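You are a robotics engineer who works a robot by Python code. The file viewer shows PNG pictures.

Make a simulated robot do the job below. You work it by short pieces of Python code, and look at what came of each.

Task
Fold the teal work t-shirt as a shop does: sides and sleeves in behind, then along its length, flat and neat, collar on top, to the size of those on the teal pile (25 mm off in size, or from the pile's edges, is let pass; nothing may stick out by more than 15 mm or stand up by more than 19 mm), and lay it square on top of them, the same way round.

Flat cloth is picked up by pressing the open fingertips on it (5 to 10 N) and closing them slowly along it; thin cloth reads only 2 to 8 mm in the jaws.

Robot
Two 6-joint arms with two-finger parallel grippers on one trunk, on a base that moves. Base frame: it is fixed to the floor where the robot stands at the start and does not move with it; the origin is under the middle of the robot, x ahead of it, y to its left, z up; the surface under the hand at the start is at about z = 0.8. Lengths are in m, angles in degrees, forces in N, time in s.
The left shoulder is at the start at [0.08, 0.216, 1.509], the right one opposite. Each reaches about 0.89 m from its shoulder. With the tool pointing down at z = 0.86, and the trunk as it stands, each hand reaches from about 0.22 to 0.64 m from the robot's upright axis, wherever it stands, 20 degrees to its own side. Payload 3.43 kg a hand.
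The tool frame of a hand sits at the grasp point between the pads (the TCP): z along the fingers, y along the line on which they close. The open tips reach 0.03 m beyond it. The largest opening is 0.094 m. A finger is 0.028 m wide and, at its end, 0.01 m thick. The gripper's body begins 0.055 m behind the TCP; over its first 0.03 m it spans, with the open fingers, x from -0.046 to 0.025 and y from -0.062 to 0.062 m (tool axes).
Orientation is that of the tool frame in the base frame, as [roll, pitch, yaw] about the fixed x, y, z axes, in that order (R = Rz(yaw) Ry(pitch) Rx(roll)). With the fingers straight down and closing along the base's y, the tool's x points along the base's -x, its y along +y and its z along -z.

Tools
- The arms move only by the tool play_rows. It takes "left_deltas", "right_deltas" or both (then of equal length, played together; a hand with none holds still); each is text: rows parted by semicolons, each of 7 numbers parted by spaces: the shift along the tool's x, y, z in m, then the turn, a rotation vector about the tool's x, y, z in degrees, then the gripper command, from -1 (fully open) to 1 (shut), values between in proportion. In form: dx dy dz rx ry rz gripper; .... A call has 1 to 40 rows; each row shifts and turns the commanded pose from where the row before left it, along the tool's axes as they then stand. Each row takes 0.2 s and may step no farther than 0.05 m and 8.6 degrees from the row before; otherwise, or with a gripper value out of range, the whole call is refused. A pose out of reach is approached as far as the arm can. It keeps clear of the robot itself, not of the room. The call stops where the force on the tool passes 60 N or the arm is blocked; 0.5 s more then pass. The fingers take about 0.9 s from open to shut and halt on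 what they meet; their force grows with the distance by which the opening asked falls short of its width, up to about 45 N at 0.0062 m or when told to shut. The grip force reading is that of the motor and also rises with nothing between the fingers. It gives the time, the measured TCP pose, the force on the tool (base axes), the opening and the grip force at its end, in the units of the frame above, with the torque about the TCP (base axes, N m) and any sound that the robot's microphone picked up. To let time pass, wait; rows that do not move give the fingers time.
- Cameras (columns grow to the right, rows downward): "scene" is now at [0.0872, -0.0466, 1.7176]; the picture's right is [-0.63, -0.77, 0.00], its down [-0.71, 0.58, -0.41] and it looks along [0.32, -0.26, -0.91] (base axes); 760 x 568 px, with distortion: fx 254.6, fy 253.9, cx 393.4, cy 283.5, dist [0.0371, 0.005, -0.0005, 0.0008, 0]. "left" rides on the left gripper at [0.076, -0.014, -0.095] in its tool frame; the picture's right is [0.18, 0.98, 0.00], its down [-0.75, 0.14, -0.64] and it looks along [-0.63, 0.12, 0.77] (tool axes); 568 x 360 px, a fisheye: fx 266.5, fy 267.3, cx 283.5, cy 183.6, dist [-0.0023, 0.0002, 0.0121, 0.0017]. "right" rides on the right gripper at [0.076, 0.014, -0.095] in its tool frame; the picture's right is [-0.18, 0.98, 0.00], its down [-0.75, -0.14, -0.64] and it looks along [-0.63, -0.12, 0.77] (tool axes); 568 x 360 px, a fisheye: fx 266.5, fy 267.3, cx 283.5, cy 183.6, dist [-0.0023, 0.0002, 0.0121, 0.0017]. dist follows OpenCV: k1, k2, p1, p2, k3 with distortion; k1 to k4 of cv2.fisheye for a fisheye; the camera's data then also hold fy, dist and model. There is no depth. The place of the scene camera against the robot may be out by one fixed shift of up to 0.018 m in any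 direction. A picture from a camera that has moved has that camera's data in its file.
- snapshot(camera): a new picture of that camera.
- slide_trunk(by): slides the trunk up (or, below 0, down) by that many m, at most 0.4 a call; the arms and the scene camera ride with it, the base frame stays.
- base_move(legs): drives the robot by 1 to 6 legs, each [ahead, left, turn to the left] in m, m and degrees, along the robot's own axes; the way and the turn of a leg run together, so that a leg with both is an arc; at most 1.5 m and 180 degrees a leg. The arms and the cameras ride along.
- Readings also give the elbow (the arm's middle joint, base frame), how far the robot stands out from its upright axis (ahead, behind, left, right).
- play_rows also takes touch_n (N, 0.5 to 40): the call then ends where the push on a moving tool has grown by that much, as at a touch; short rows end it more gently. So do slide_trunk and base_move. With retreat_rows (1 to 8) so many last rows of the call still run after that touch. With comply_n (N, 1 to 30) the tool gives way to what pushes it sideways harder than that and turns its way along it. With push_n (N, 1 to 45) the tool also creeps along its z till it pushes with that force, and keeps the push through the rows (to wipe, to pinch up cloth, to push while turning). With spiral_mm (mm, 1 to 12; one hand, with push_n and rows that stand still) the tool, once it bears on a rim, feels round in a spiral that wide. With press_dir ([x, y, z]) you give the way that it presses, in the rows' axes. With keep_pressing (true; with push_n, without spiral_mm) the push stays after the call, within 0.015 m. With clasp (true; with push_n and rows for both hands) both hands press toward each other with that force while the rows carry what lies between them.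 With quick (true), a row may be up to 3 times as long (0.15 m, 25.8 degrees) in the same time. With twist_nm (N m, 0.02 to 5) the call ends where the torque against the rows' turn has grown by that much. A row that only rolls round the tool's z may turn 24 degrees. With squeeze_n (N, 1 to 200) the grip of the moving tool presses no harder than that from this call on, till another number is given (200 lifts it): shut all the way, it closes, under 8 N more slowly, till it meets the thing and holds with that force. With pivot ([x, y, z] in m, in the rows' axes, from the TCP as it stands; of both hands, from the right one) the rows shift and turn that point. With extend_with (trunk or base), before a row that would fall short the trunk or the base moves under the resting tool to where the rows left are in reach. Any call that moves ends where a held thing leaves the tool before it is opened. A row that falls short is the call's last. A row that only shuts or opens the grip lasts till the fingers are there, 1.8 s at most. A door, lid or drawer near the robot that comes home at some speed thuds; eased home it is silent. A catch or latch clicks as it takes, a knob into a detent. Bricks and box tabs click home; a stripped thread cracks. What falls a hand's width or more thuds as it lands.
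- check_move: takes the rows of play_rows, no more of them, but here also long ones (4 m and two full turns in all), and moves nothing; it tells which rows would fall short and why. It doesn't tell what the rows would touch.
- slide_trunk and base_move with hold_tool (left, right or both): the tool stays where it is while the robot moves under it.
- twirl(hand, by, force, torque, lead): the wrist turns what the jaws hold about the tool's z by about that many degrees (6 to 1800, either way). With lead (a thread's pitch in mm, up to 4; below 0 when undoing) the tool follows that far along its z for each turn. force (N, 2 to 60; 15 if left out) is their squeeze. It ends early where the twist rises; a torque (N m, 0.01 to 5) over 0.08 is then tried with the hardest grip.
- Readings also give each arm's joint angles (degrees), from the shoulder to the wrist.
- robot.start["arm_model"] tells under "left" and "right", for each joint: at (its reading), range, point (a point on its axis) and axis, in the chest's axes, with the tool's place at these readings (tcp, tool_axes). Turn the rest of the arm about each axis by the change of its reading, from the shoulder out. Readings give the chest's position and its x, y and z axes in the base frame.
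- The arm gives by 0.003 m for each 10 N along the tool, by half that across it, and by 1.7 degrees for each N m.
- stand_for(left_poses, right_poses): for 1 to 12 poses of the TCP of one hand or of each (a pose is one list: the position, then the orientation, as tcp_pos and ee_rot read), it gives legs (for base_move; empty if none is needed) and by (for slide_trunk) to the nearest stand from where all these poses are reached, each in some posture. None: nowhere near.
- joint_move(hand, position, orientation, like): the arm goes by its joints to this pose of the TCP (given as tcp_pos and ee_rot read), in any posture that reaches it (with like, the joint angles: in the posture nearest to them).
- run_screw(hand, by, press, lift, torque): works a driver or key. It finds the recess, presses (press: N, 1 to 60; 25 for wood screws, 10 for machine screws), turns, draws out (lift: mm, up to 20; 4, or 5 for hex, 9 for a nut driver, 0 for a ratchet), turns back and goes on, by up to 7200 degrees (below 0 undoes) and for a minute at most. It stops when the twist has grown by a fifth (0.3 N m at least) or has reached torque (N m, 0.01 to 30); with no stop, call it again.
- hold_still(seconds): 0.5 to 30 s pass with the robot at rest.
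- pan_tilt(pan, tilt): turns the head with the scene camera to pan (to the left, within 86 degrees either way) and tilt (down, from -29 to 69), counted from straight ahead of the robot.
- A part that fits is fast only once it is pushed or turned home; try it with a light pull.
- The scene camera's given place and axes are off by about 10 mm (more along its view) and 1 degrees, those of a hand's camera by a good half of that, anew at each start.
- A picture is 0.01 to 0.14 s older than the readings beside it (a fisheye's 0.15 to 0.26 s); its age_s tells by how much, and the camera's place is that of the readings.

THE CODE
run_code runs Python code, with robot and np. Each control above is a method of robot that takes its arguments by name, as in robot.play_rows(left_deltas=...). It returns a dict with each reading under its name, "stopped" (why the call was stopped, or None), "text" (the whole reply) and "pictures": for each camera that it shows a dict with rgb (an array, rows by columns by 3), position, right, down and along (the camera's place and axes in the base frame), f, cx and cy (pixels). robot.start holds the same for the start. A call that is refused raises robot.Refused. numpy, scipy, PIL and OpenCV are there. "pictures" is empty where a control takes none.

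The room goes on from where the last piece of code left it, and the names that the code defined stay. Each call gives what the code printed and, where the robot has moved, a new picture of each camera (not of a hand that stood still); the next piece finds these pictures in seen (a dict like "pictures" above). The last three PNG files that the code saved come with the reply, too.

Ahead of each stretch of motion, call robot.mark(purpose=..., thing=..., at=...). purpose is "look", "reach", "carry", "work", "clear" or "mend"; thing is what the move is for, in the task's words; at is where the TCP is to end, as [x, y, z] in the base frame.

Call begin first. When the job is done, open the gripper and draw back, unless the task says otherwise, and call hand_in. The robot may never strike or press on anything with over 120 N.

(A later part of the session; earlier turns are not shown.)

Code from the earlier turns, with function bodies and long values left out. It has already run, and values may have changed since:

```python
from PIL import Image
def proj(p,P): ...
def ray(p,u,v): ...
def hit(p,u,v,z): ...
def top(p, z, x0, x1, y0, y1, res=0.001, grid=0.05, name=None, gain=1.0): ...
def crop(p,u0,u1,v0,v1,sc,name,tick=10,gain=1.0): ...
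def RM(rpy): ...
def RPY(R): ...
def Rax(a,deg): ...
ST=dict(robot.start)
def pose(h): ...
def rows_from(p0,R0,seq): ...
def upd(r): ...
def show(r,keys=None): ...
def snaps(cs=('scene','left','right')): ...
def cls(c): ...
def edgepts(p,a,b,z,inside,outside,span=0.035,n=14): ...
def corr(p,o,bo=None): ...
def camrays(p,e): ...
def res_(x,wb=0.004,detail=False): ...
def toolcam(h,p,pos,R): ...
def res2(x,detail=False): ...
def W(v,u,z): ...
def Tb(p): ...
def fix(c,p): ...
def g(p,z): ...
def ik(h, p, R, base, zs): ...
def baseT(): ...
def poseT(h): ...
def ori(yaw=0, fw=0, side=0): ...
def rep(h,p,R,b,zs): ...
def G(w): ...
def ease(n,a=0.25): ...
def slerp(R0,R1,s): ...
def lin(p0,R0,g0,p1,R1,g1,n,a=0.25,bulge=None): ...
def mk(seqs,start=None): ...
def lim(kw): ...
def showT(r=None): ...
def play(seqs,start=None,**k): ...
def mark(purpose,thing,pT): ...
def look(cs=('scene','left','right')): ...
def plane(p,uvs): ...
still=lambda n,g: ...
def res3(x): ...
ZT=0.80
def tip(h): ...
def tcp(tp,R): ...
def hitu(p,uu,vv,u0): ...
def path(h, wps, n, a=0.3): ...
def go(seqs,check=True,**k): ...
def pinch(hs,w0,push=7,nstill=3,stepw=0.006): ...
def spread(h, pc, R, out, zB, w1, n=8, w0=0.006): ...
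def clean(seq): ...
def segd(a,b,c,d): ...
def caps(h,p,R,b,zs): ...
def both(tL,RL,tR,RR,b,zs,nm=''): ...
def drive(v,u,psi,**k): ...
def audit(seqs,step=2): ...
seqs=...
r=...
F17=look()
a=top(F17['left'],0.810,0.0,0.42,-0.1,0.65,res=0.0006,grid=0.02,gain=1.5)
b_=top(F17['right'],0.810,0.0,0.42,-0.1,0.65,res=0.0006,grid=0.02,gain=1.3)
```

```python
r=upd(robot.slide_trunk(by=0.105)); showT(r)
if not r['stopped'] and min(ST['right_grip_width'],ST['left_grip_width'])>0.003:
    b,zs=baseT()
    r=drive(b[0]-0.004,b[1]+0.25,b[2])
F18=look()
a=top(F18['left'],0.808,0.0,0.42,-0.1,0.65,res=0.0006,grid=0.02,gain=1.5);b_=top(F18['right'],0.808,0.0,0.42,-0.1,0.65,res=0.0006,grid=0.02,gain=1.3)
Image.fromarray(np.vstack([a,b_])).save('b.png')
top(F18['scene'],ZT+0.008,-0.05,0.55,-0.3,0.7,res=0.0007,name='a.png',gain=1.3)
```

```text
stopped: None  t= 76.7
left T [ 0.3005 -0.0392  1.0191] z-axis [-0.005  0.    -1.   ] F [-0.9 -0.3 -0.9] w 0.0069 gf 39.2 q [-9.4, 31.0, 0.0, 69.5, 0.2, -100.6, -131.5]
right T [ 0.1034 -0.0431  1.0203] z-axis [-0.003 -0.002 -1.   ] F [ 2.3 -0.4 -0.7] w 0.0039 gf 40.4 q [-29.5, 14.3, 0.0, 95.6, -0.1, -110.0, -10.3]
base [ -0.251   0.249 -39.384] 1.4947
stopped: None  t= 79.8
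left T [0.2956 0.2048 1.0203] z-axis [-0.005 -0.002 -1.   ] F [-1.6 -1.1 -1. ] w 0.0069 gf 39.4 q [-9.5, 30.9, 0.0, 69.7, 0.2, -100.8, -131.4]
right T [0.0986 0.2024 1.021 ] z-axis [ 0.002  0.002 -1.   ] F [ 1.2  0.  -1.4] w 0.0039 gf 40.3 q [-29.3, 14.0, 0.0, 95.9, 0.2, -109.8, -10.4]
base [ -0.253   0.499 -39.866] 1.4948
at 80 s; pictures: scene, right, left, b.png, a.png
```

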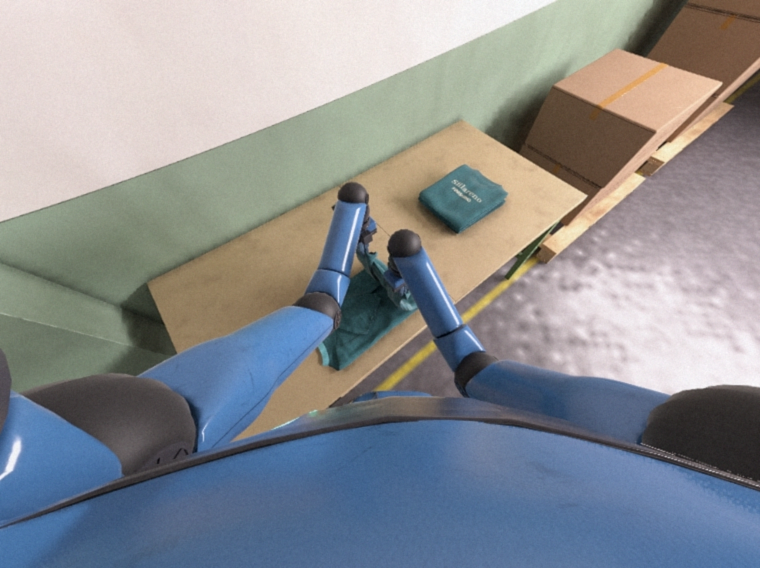

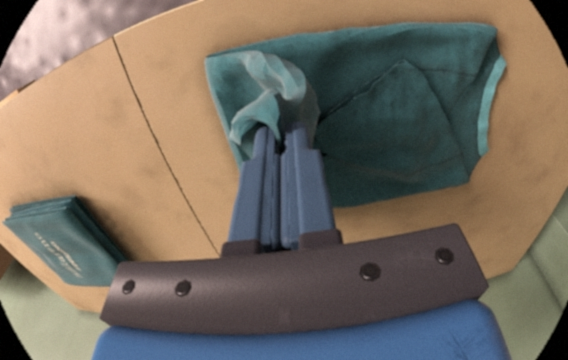

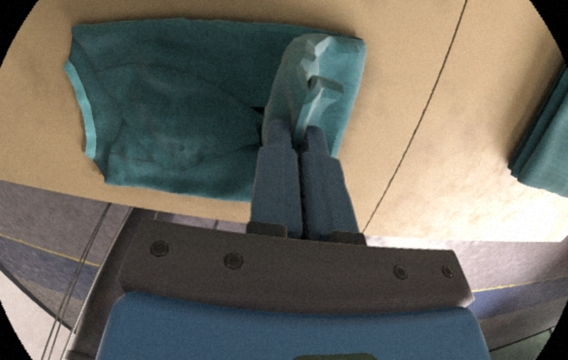

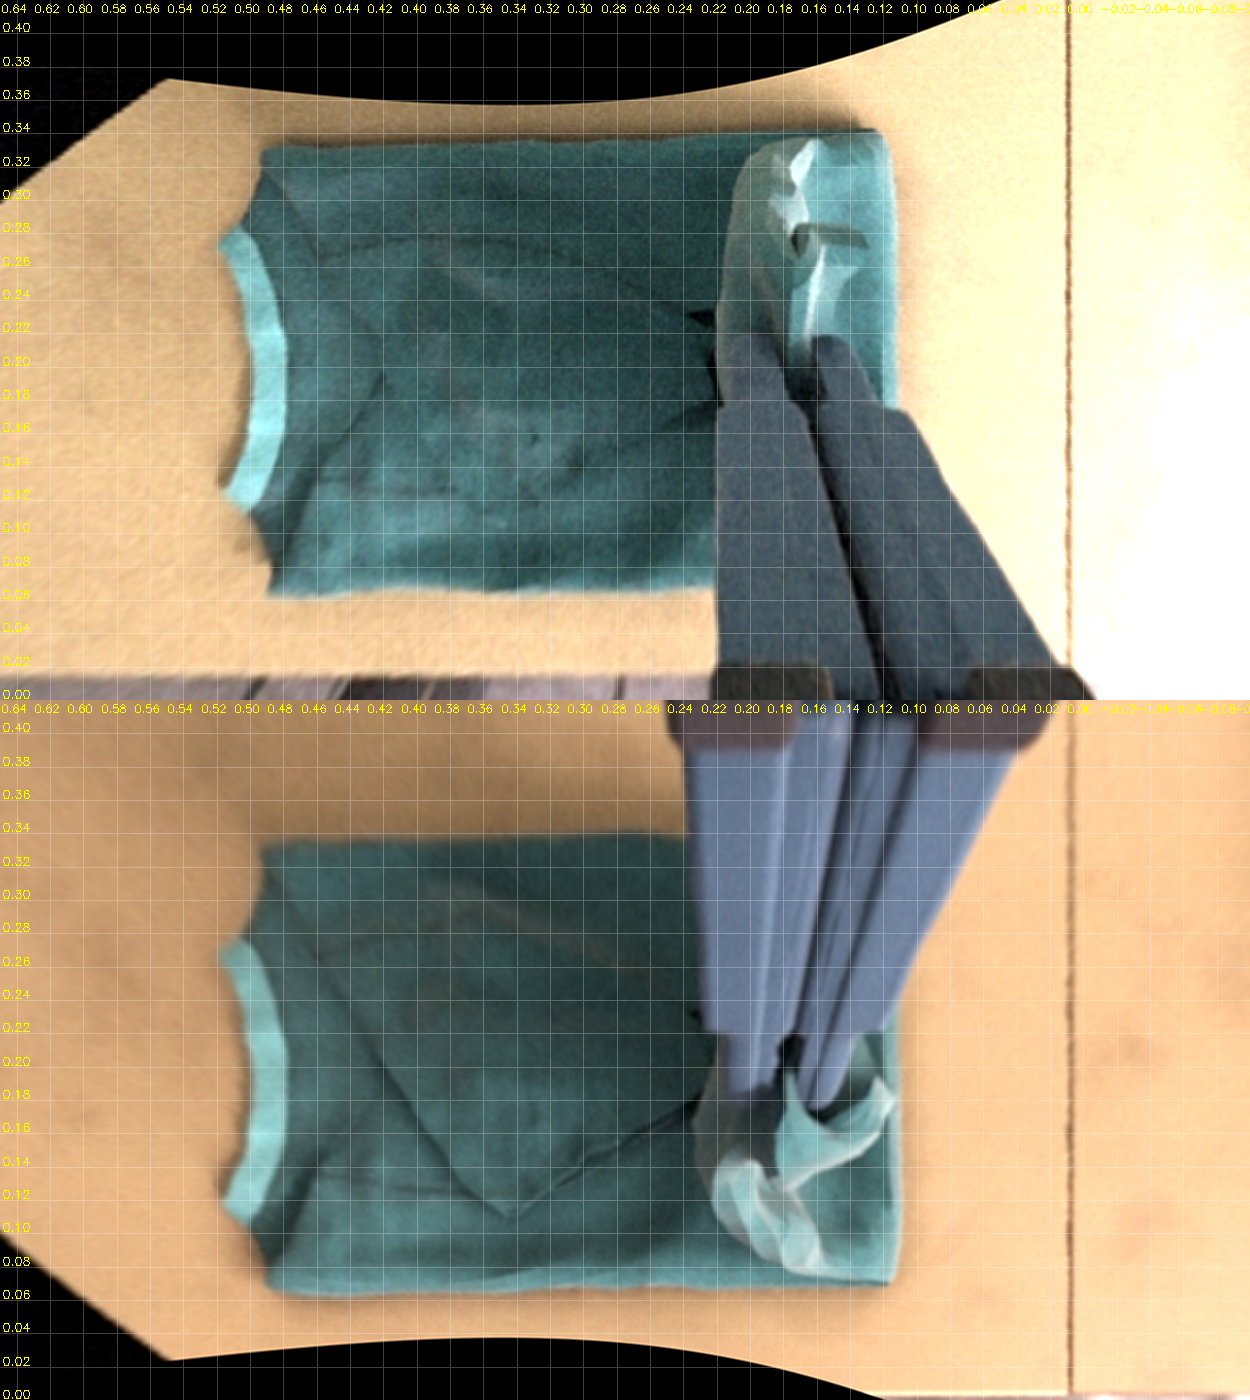

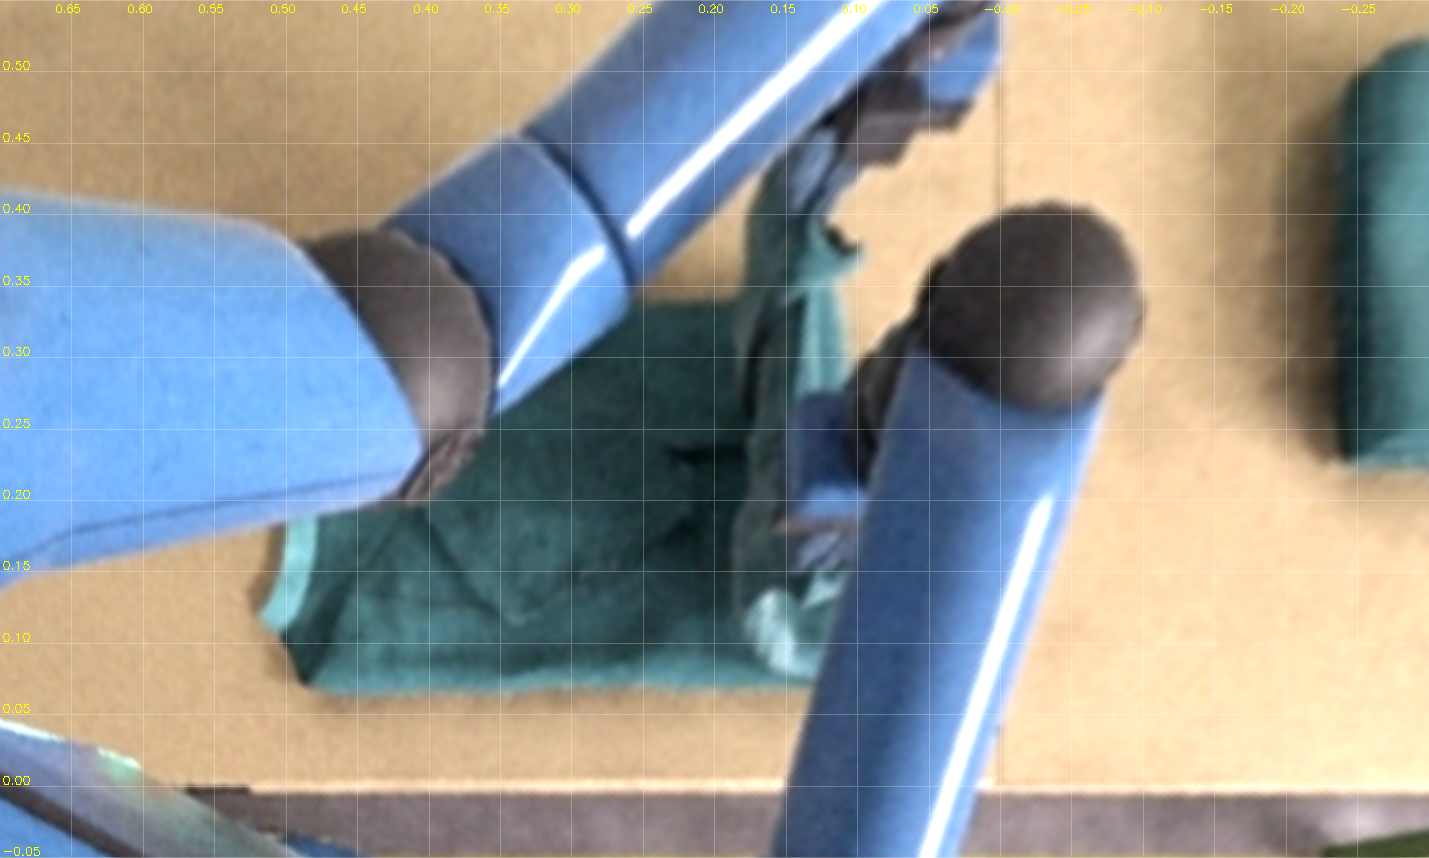

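```python
seqs={}
for h,yaw,vv in[('left',180,0.297),('right',0,0.101)]:
    t0=tip(h)
    seqs[h]=path(h,[([(t0[0]+vv)/2,0.285,0.945],ori(yaw,0,-6),1),([vv,0.365,0.875],ori(yaw,0,-11),1),([vv,0.421,0.827],ori(yaw,0,-14),1)],13,0.3)
audit(seqs,4)
r=go(seqs)
if r is not None:
    F19=look()
    a=top(F19['left'],0.812,0.0,0.42,0.05,0.65,res=0.0006,grid=0.02,gain=1.5);b_=top(F19['right'],0.812,0.0,0.42,0.05,0.65,res=0.0006,grid=0.02,gain=1.3)
    Image.fromarray(np.vstack([a,b_])).save('b.png')
    top(F19['scene'],ZT+0.012,-0.05,0.55,-0.1,0.7,res=0.0006,name='a.png',gain=1.3)
```

```text
row 13     L[  19    5   77   13  -77 -161] 0.578 | R[-64  23  51  13 -80 -27] 0.646 | gap 0.006 fore-wr body 0.007
row 9      L[  10    8   82   10  -84 -151] 0.562 | R[-57  16  71  11 -90 -17] 0.597 | gap 0.020 fore-wr body 0.024
row 5      L[  -1   17   83    5  -96 -139] 0.560 | R[ -44   12   90    6 -102   -3] 0.535 | gap 0.050 fore-wr body 0.050
row 1      L[  -9   30   71    1 -101 -132] 0.598 | R[ -30   14   96    0 -110   10] 0.512 | gap 0.072 fore-wr body 0.080
left_deltas 13 max step 0.027 m 1.7 deg
right_deltas 13 max step 0.028 m 1.7 deg
right hand would fall short: row 10, 11, 12, 13 (row 10: the arm would meet the robot's body; short by 0.027 m and 1.0 degrees; no clear posture reaches the last pose from here; it does with the base -0.071 m ahead and 0.071 to the left; it does with the tool turned by [30.0, -3.0, 0.0] degrees about the base axes; with extend_with the robot looks for a place from which the rows are in reach)
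at 80 s; pictures: scene
```

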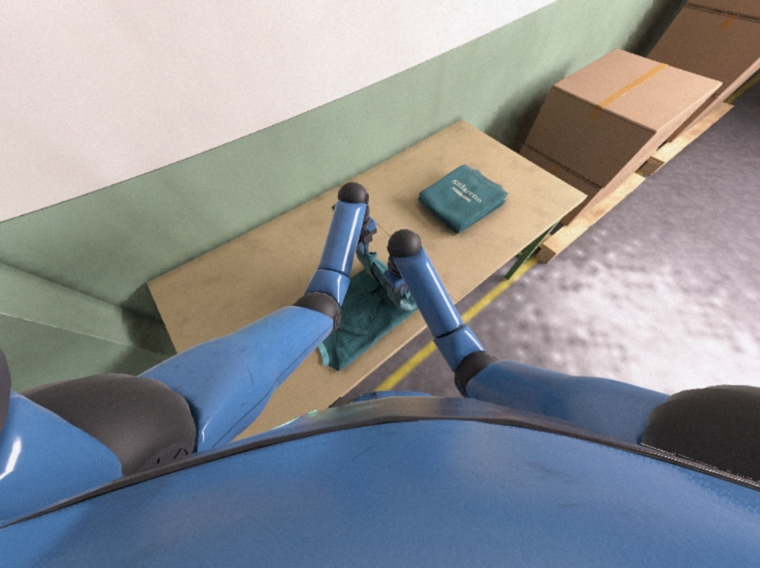

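```python
def chk(LP,RP,nm):
    seqs={'left':[(tcp(t,R),R,1) for t,R in LP],'right':[(tcp(t,R),R,1) for t,R in RP]}
    print(nm,robot.check_move(**mk(seqs))['text'][:170])
for sL,sR in[(0,0),(-14,0),(0,10),(-20,10)]:
    for ue in[0.38,0.40,0.421,0.45]:
        us=np.linspace(0.25,ue,8);zz=np.linspace(0.96,0.827,8)
        chk([([0.297,u,z],ori(180,0,sL)) for u,z in zip(us,zz)],[([0.101,u,z],ori(0,0,sR)) for u,z in zip(us,zz)],'%d %d %.3f'%(sL,sR,ue))
```

```text
0 0 0.380 every row is in reach
0 0 0.400 every row is in reach
0 0 0.421 right hand would fall short: row 8 (row 8: the arm would meet the robot's body; short by 0.009 m and 0.0 degrees; no clear posture reaches the last pose from here; it doe
0 0 0.450 right hand would fall short: row 7, 8 (row 7: the arm would meet the robot's body; short by 0.01 m and 0.0 degrees; no clear posture reaches the last pose from here; it d
-14 0 0.380 every row is in reach
-14 0 0.400 every row is in reach
-14 0 0.421 right hand would fall short: row 8 (row 8: the arm would meet the robot's body; short by 0.009 m and 0.0 degrees; no clear posture reaches the last pose from here; it doe
-14 0 0.450 right hand would fall short: row 7, 8 (row 7: the arm would meet the robot's body; short by 0.01 m and 0.0 degrees; no clear posture reaches the last pose from here; it d
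0 10 0.380 every row is in reach
0 10 0.400 every row is in reach
0 10 0.421 every row is in reach
0 10 0.450 every row is in reach
-20 10 0.380 every row is in reach
-20 10 0.400 every row is in reach
-20 10 0.421 every row is in reach
-20 10 0.450 every row is in reach
at 80 s; pictures: scene
```

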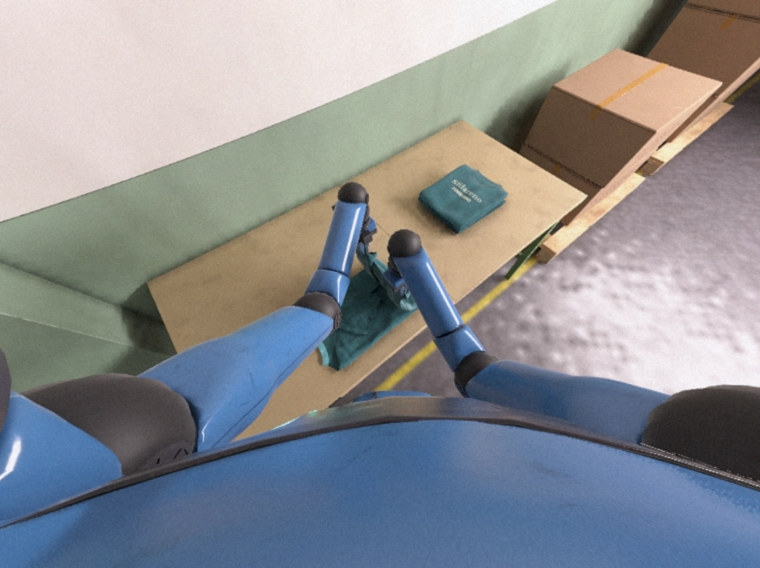

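```python
mark('work','teal work t-shirt (fold hem up along its length)',[0.297,0.426,0.857])
b,zs=baseT()
r=drive(b[0]-0.006,b[1]+0.062,b[2])
if not r['stopped']:
    seqs={}
    for h,yaw,vv in[('left',180,0.297),('right',0,0.101)]:
        t0=tip(h)
        seqs[h]=path(h,[([(t0[0]+vv)/2,0.315,0.925],ori(yaw,0,-4),1),([vv,0.375,0.865],ori(yaw,0,-7),1),([vv,0.421,0.827],ori(yaw,0,-9),1)],12,0.3)
    audit(seqs,4)
    r=go(seqs)
F19=look()
a=top(F19['left'],0.812,0.0,0.42,0.05,0.65,res=0.0006,grid=0.02,gain=1.5);b_=top(F19['right'],0.812,0.0,0.42,0.05,0.65,res=0.0006,grid=0.02,gain=1.3)
Image.fromarray(np.vstack([a,b_])).save('b.png')
top(F19['scene'],ZT+0.012,-0.05,0.55,-0.1,0.7,res=0.0006,name='a.png',gain=1.3)
```

```text
stopped: None  t= 81.9
left T [0.2896 0.2715 1.0212] z-axis [-0.005 -0.005 -1.   ] F [-0.3  0.3 -1.1] w 0.0069 gf 39.1 q [-9.5, 30.9, 0.0, 69.7, 0.2, -100.8, -131.4]
right T [0.0927 0.269  1.022 ] z-axis [ 0.003 -0.002 -1.   ] F [ 0.9  1.7 -0.7] w 0.0039 gf 40.6 q [-29.4, 14.1, 0.0, 95.9, 0.1, -109.8, -10.4]
base [ -0.259   0.566 -39.862] 1.4948
row 12     L[   8   12   68    8  -76 -150] 0.606 | R[-54  18  60   9 -80 -16] 0.626 | gap 0.036 fore-wr body 0.033
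row 8      L[   2   17   70    5  -82 -142] 0.601 | R[-46  14  74   7 -88  -7] 0.590 | gap 0.046 fore-wr body 0.047
row 4      L[  -6   25   70    2  -93 -134] 0.599 | R[ -36   12   88    3 -101    5] 0.540 | gap 0.063 fore-wr body 0.066
left_deltas 12 max step 0.024 m 1.1 deg
right_deltas 12 max step 0.024 m 1.1 deg
stopped: None  t= 85.8
left T [0.2981 0.4233 0.8559] z-axis [ 0.002 -0.153 -0.988] F [-1.2 -0.1  1.7] w 0.0069 gf 38.7 q [8.2, 12.1, 0.0, 68.3, 7.6, -75.8, -149.8]
right T [0.1018 0.4227 0.8559] z-axis [ 0.002 -0.151 -0.988] F [-1.4  0.8  0.9] w 0.0039 gf 40.2 q [-54.0, 18.1, 0.0, 59.7, -8.6, -79.9, 15.6]
base [ -0.259   0.56  -39.898] 1.4948
at 86 s; pictures: scene, right, left, b.png, a.png
```

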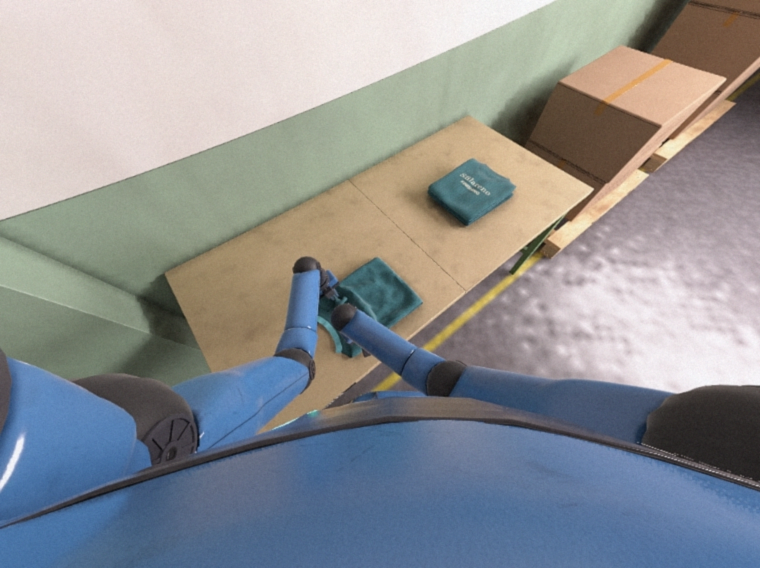

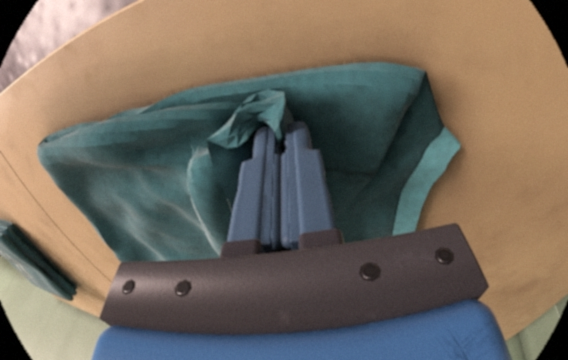

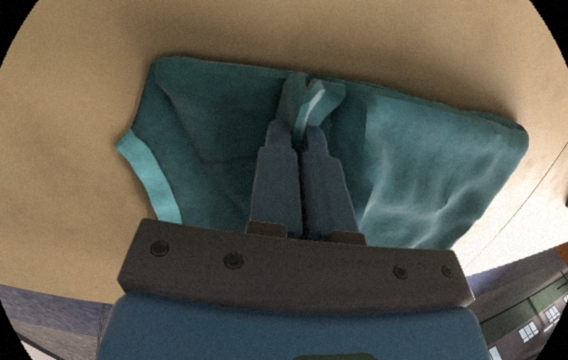

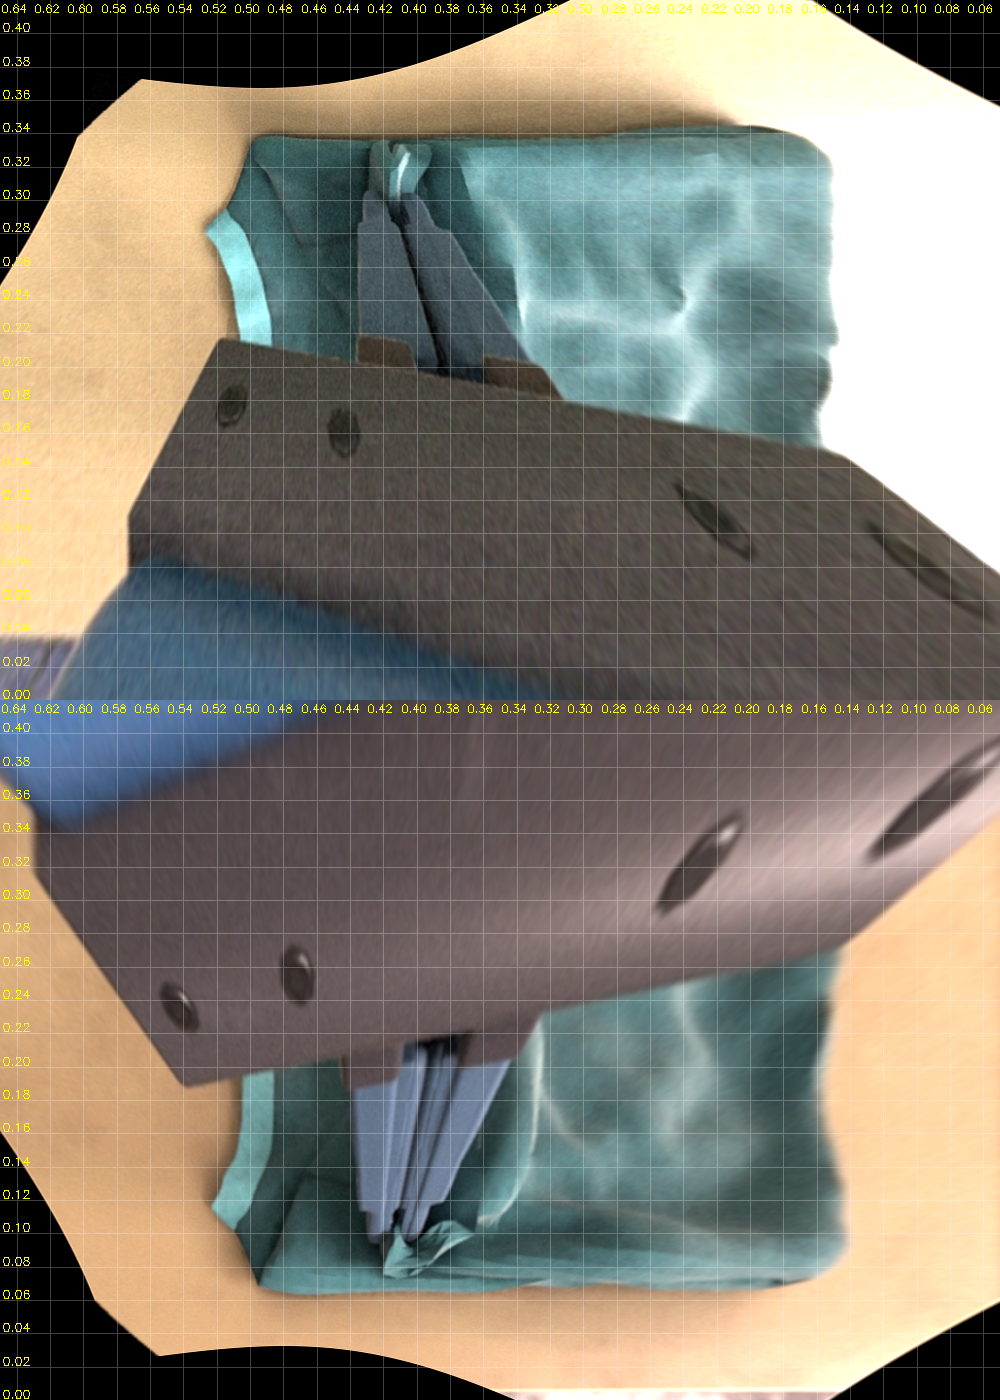

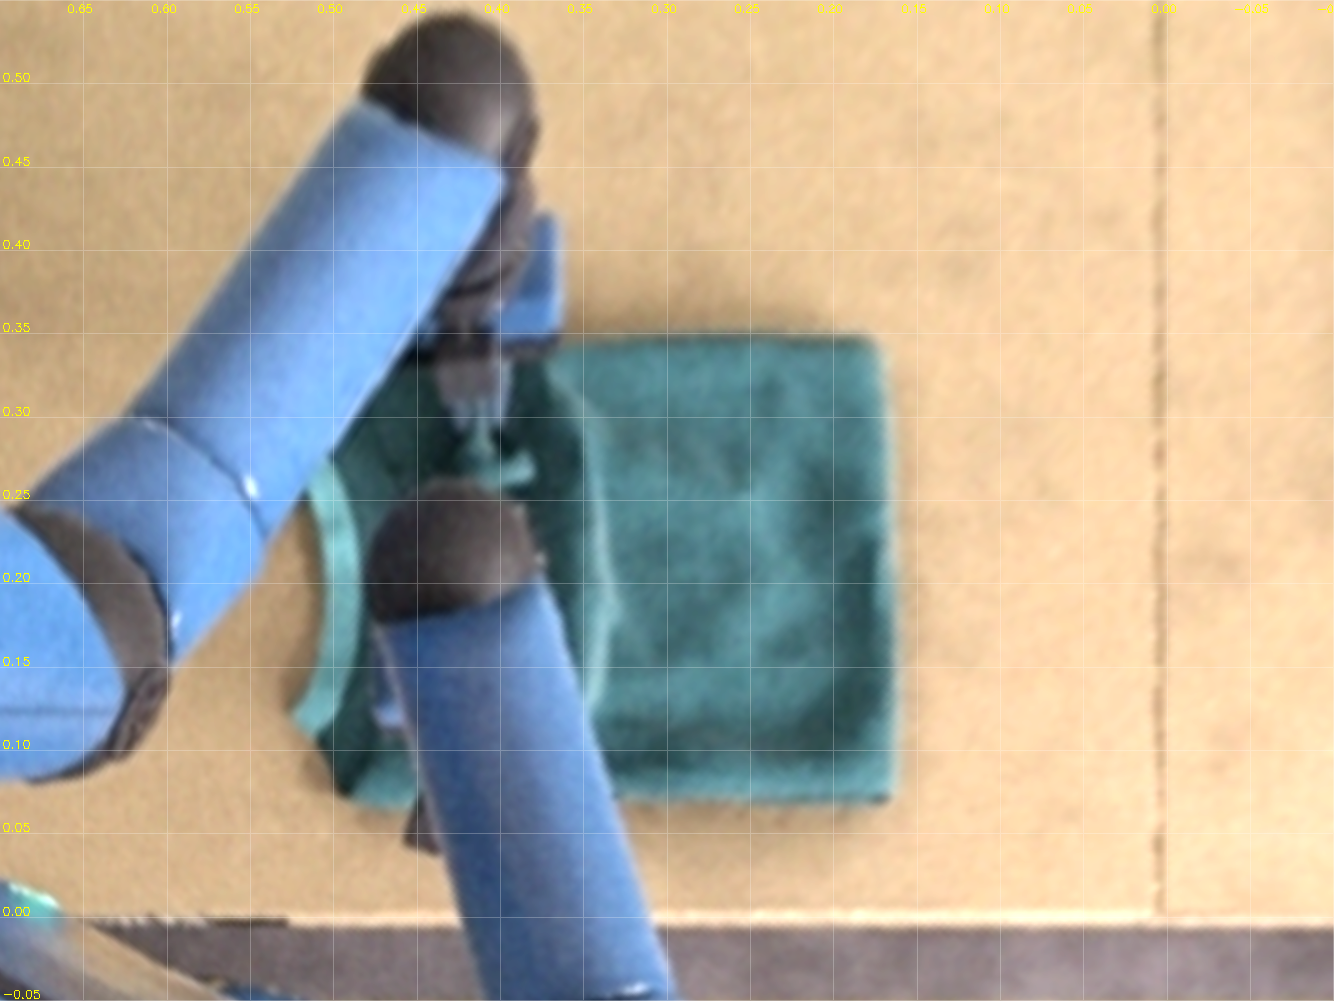

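```python
crop(F19['right'],20,470,40,280,3.4,'a.png',tick=20,gain=1.5)
crop(F19['left'],100,540,40,280,3.4,'b.png',tick=20,gain=1.7)
crop(F19['scene'],300,440,245,370,9,'c.png',tick=10,gain=1.7)
```

```text
at 86 s; pictures: a.png, b.png, c.png
```

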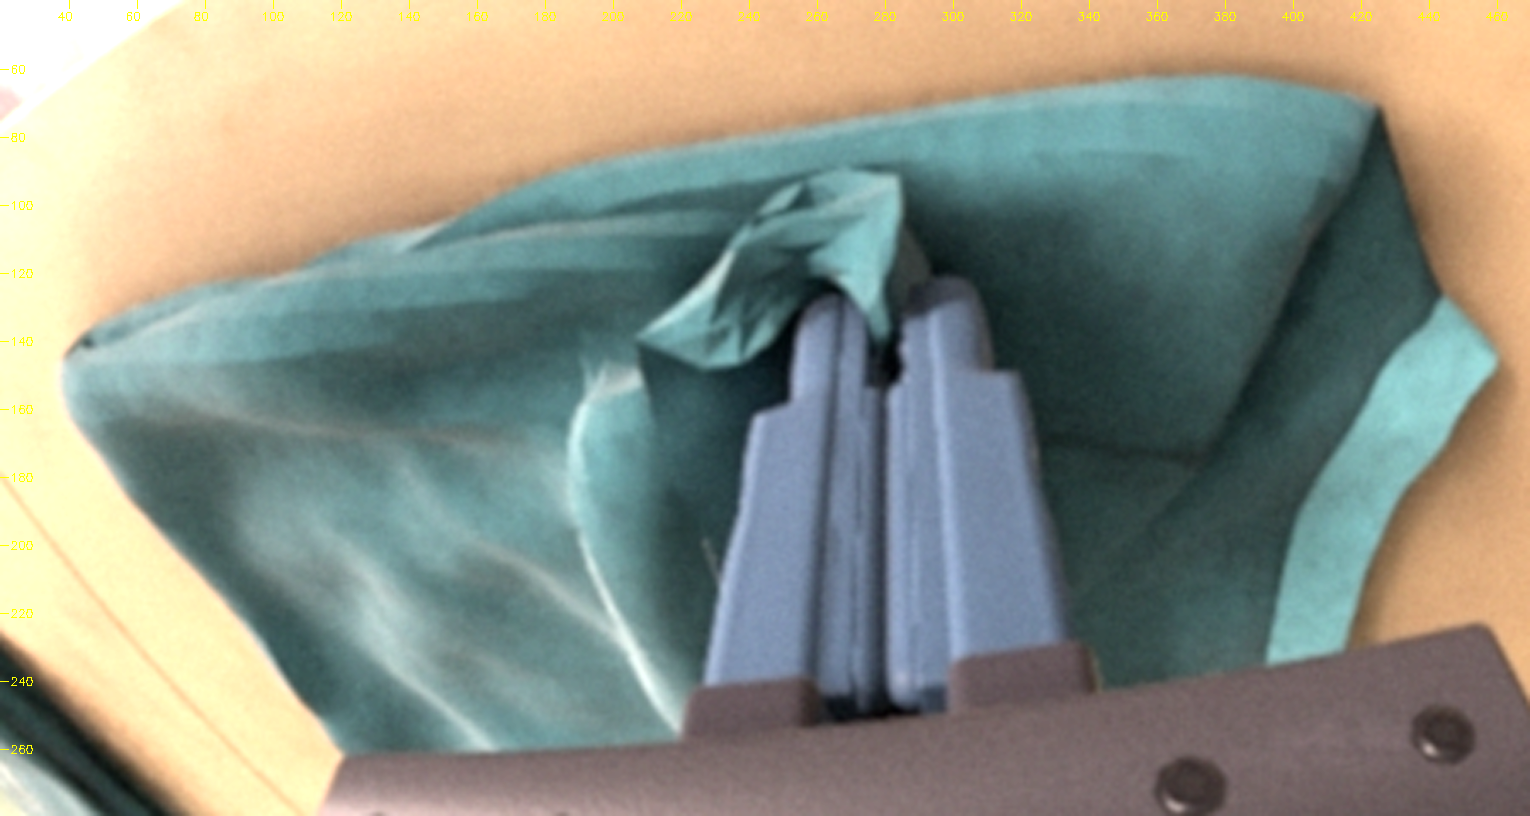

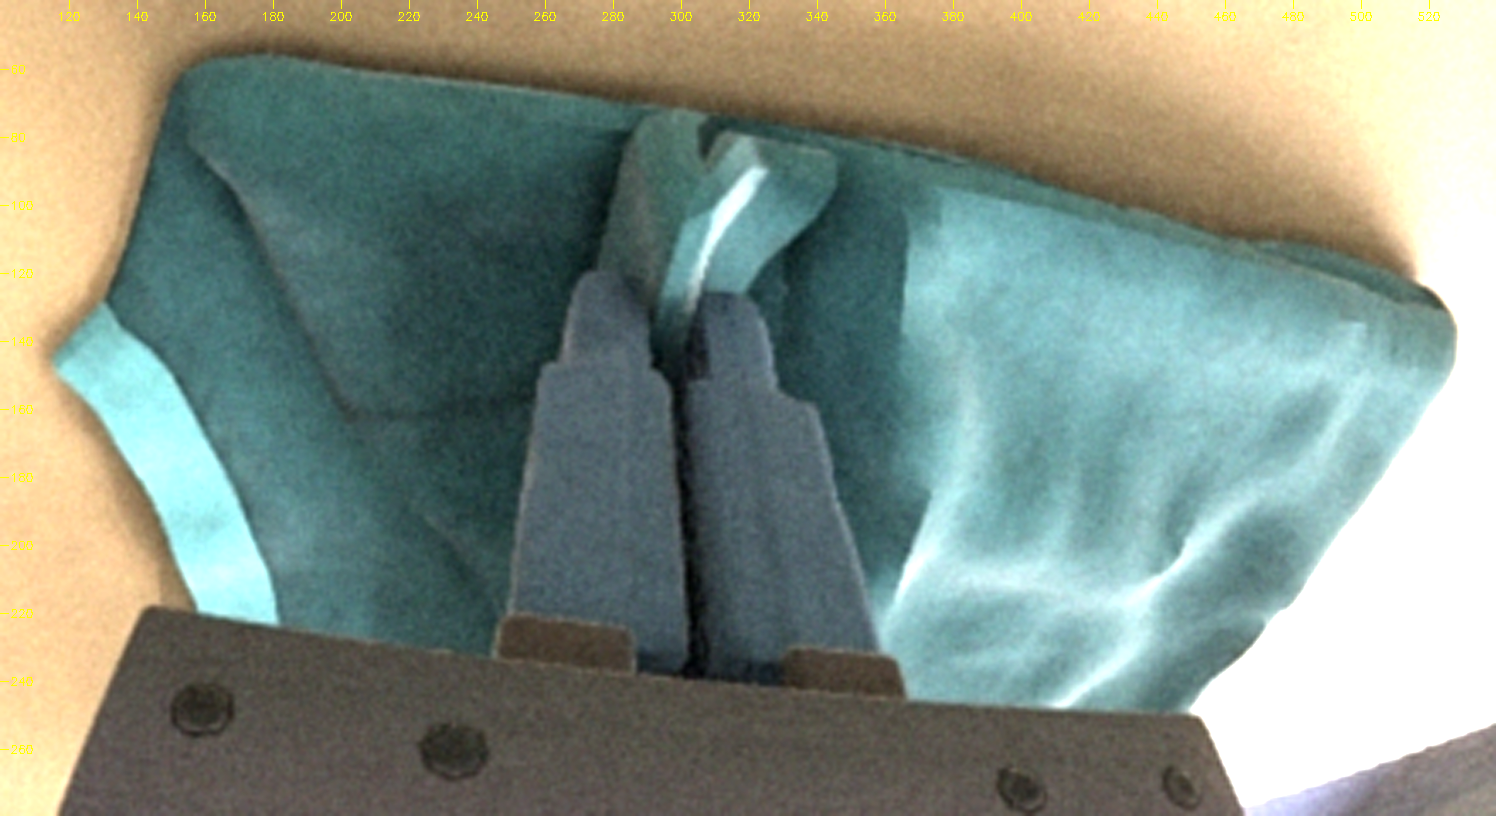

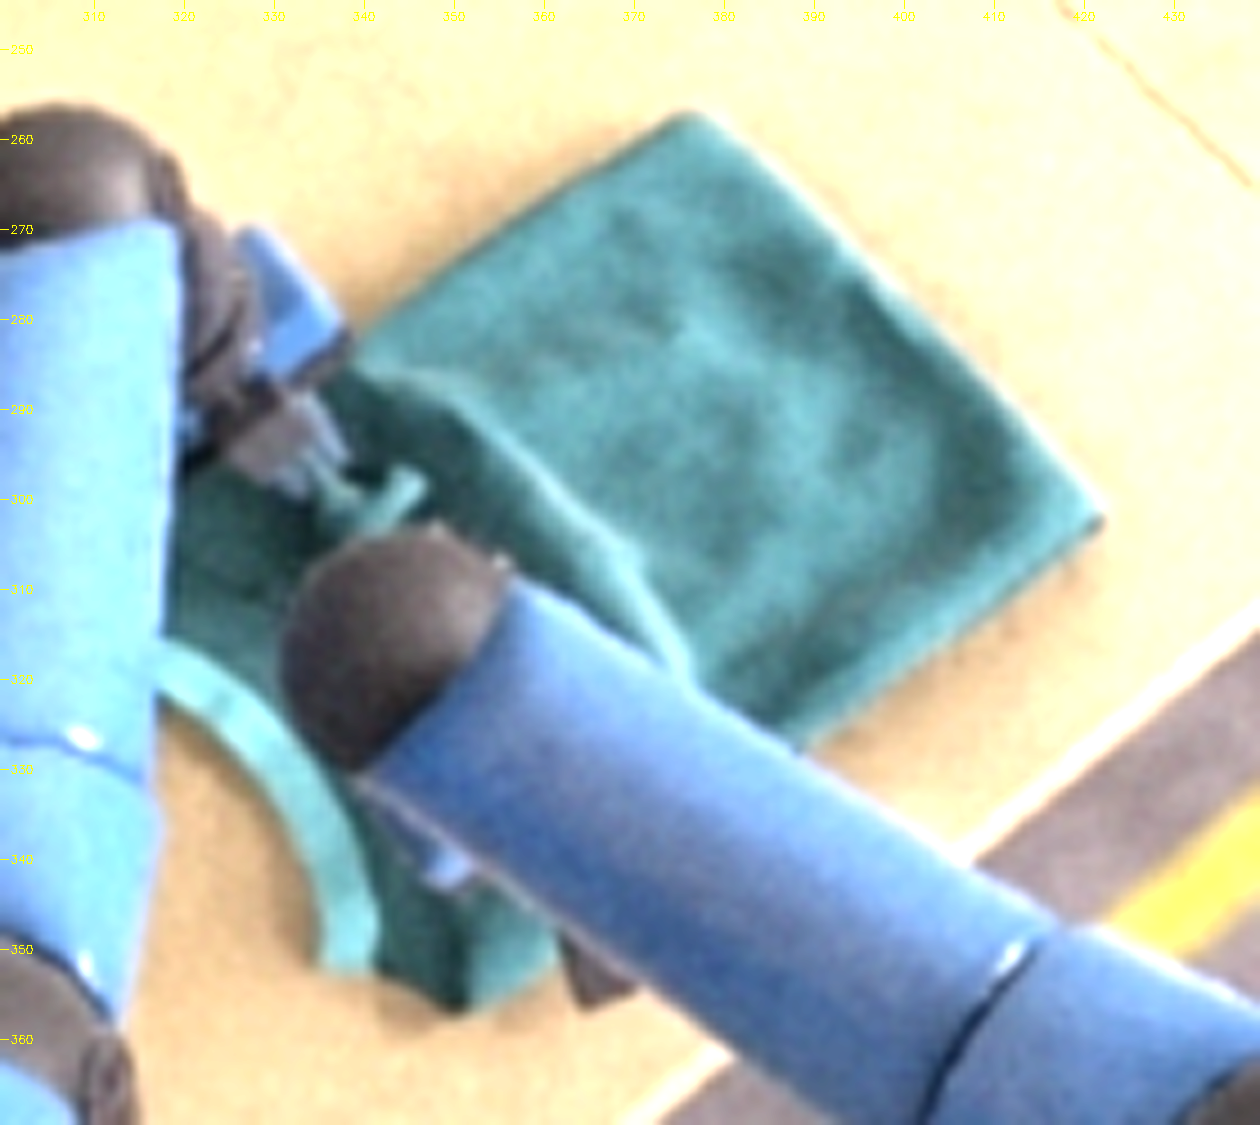

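```python
seqs={}
for h,yaw in[('left',180),('right',0)]:
    t0=tip(h);seq=[]
    for s,w,dz_,du in zip([0.1,0.3,0.5,0.7,0.9,1,1,1,1],[0.016,0.026,0.036,0.036,0.036,0.036,0.036,0.036,0.036],[0.001,0.002,0.003,0.008,0.022,0.040,0.054,0.062,0.064],[0.002,0.006,0.011,0.012,0.010,0.002,-0.014,-0.030,-0.036]):
        R=ori(yaw,0,-9*(1-s)); seq.append((tcp([t0[0],t0[1]+du,t0[2]+dz_],R),R,G(w)))
    seqs[h]=seq
mark('clear','teal work t-shirt (let go of hem)',seqs['left'][-1][0])
r=go(seqs)
F20=look()
a=top(F20['left'],0.822,0.0,0.42,0.05,0.65,res=0.0006,grid=0.02,gain=1.5);b_=top(F20['right'],0.822,0.0,0.42,0.05,0.65,res=0.0006,grid=0.02,gain=1.3)
Image.fromarray(np.vstack([a,b_])).save('c.png')
crop(F20['right'],60,510,0,280,3.4,'a.png',tick=20,gain=1.5)
crop(F20['left'],60,510,0,280,3.4,'b.png',tick=20,gain=1.7)
```

```text
left_deltas 9 max step 0.021 m 1.8 deg
right_deltas 9 max step 0.021 m 1.8 deg
stopped: None  t= 88.2
left T [0.2981 0.3825 0.92  ] z-axis [-0.003  0.    -1.   ] F [-1.6 -0.6 -0.4] w 0.0359 gf 0.0 q [0.7, 17.5, 0.0, 72.9, 0.1, -90.6, -140.9]
right T [0.1016 0.382  0.9201] z-axis [-0.003  0.002 -1.   ] F [0.3 2.8 1.3] w 0.0361 gf 0.0 q [-44.9, 13.5, 0.0, 78.5, 0.1, -92.2, 5.2]
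base [ -0.258   0.56  -39.898] 1.4947
at 88 s; pictures: scene, right, left, c.png, a.png, b.png
```

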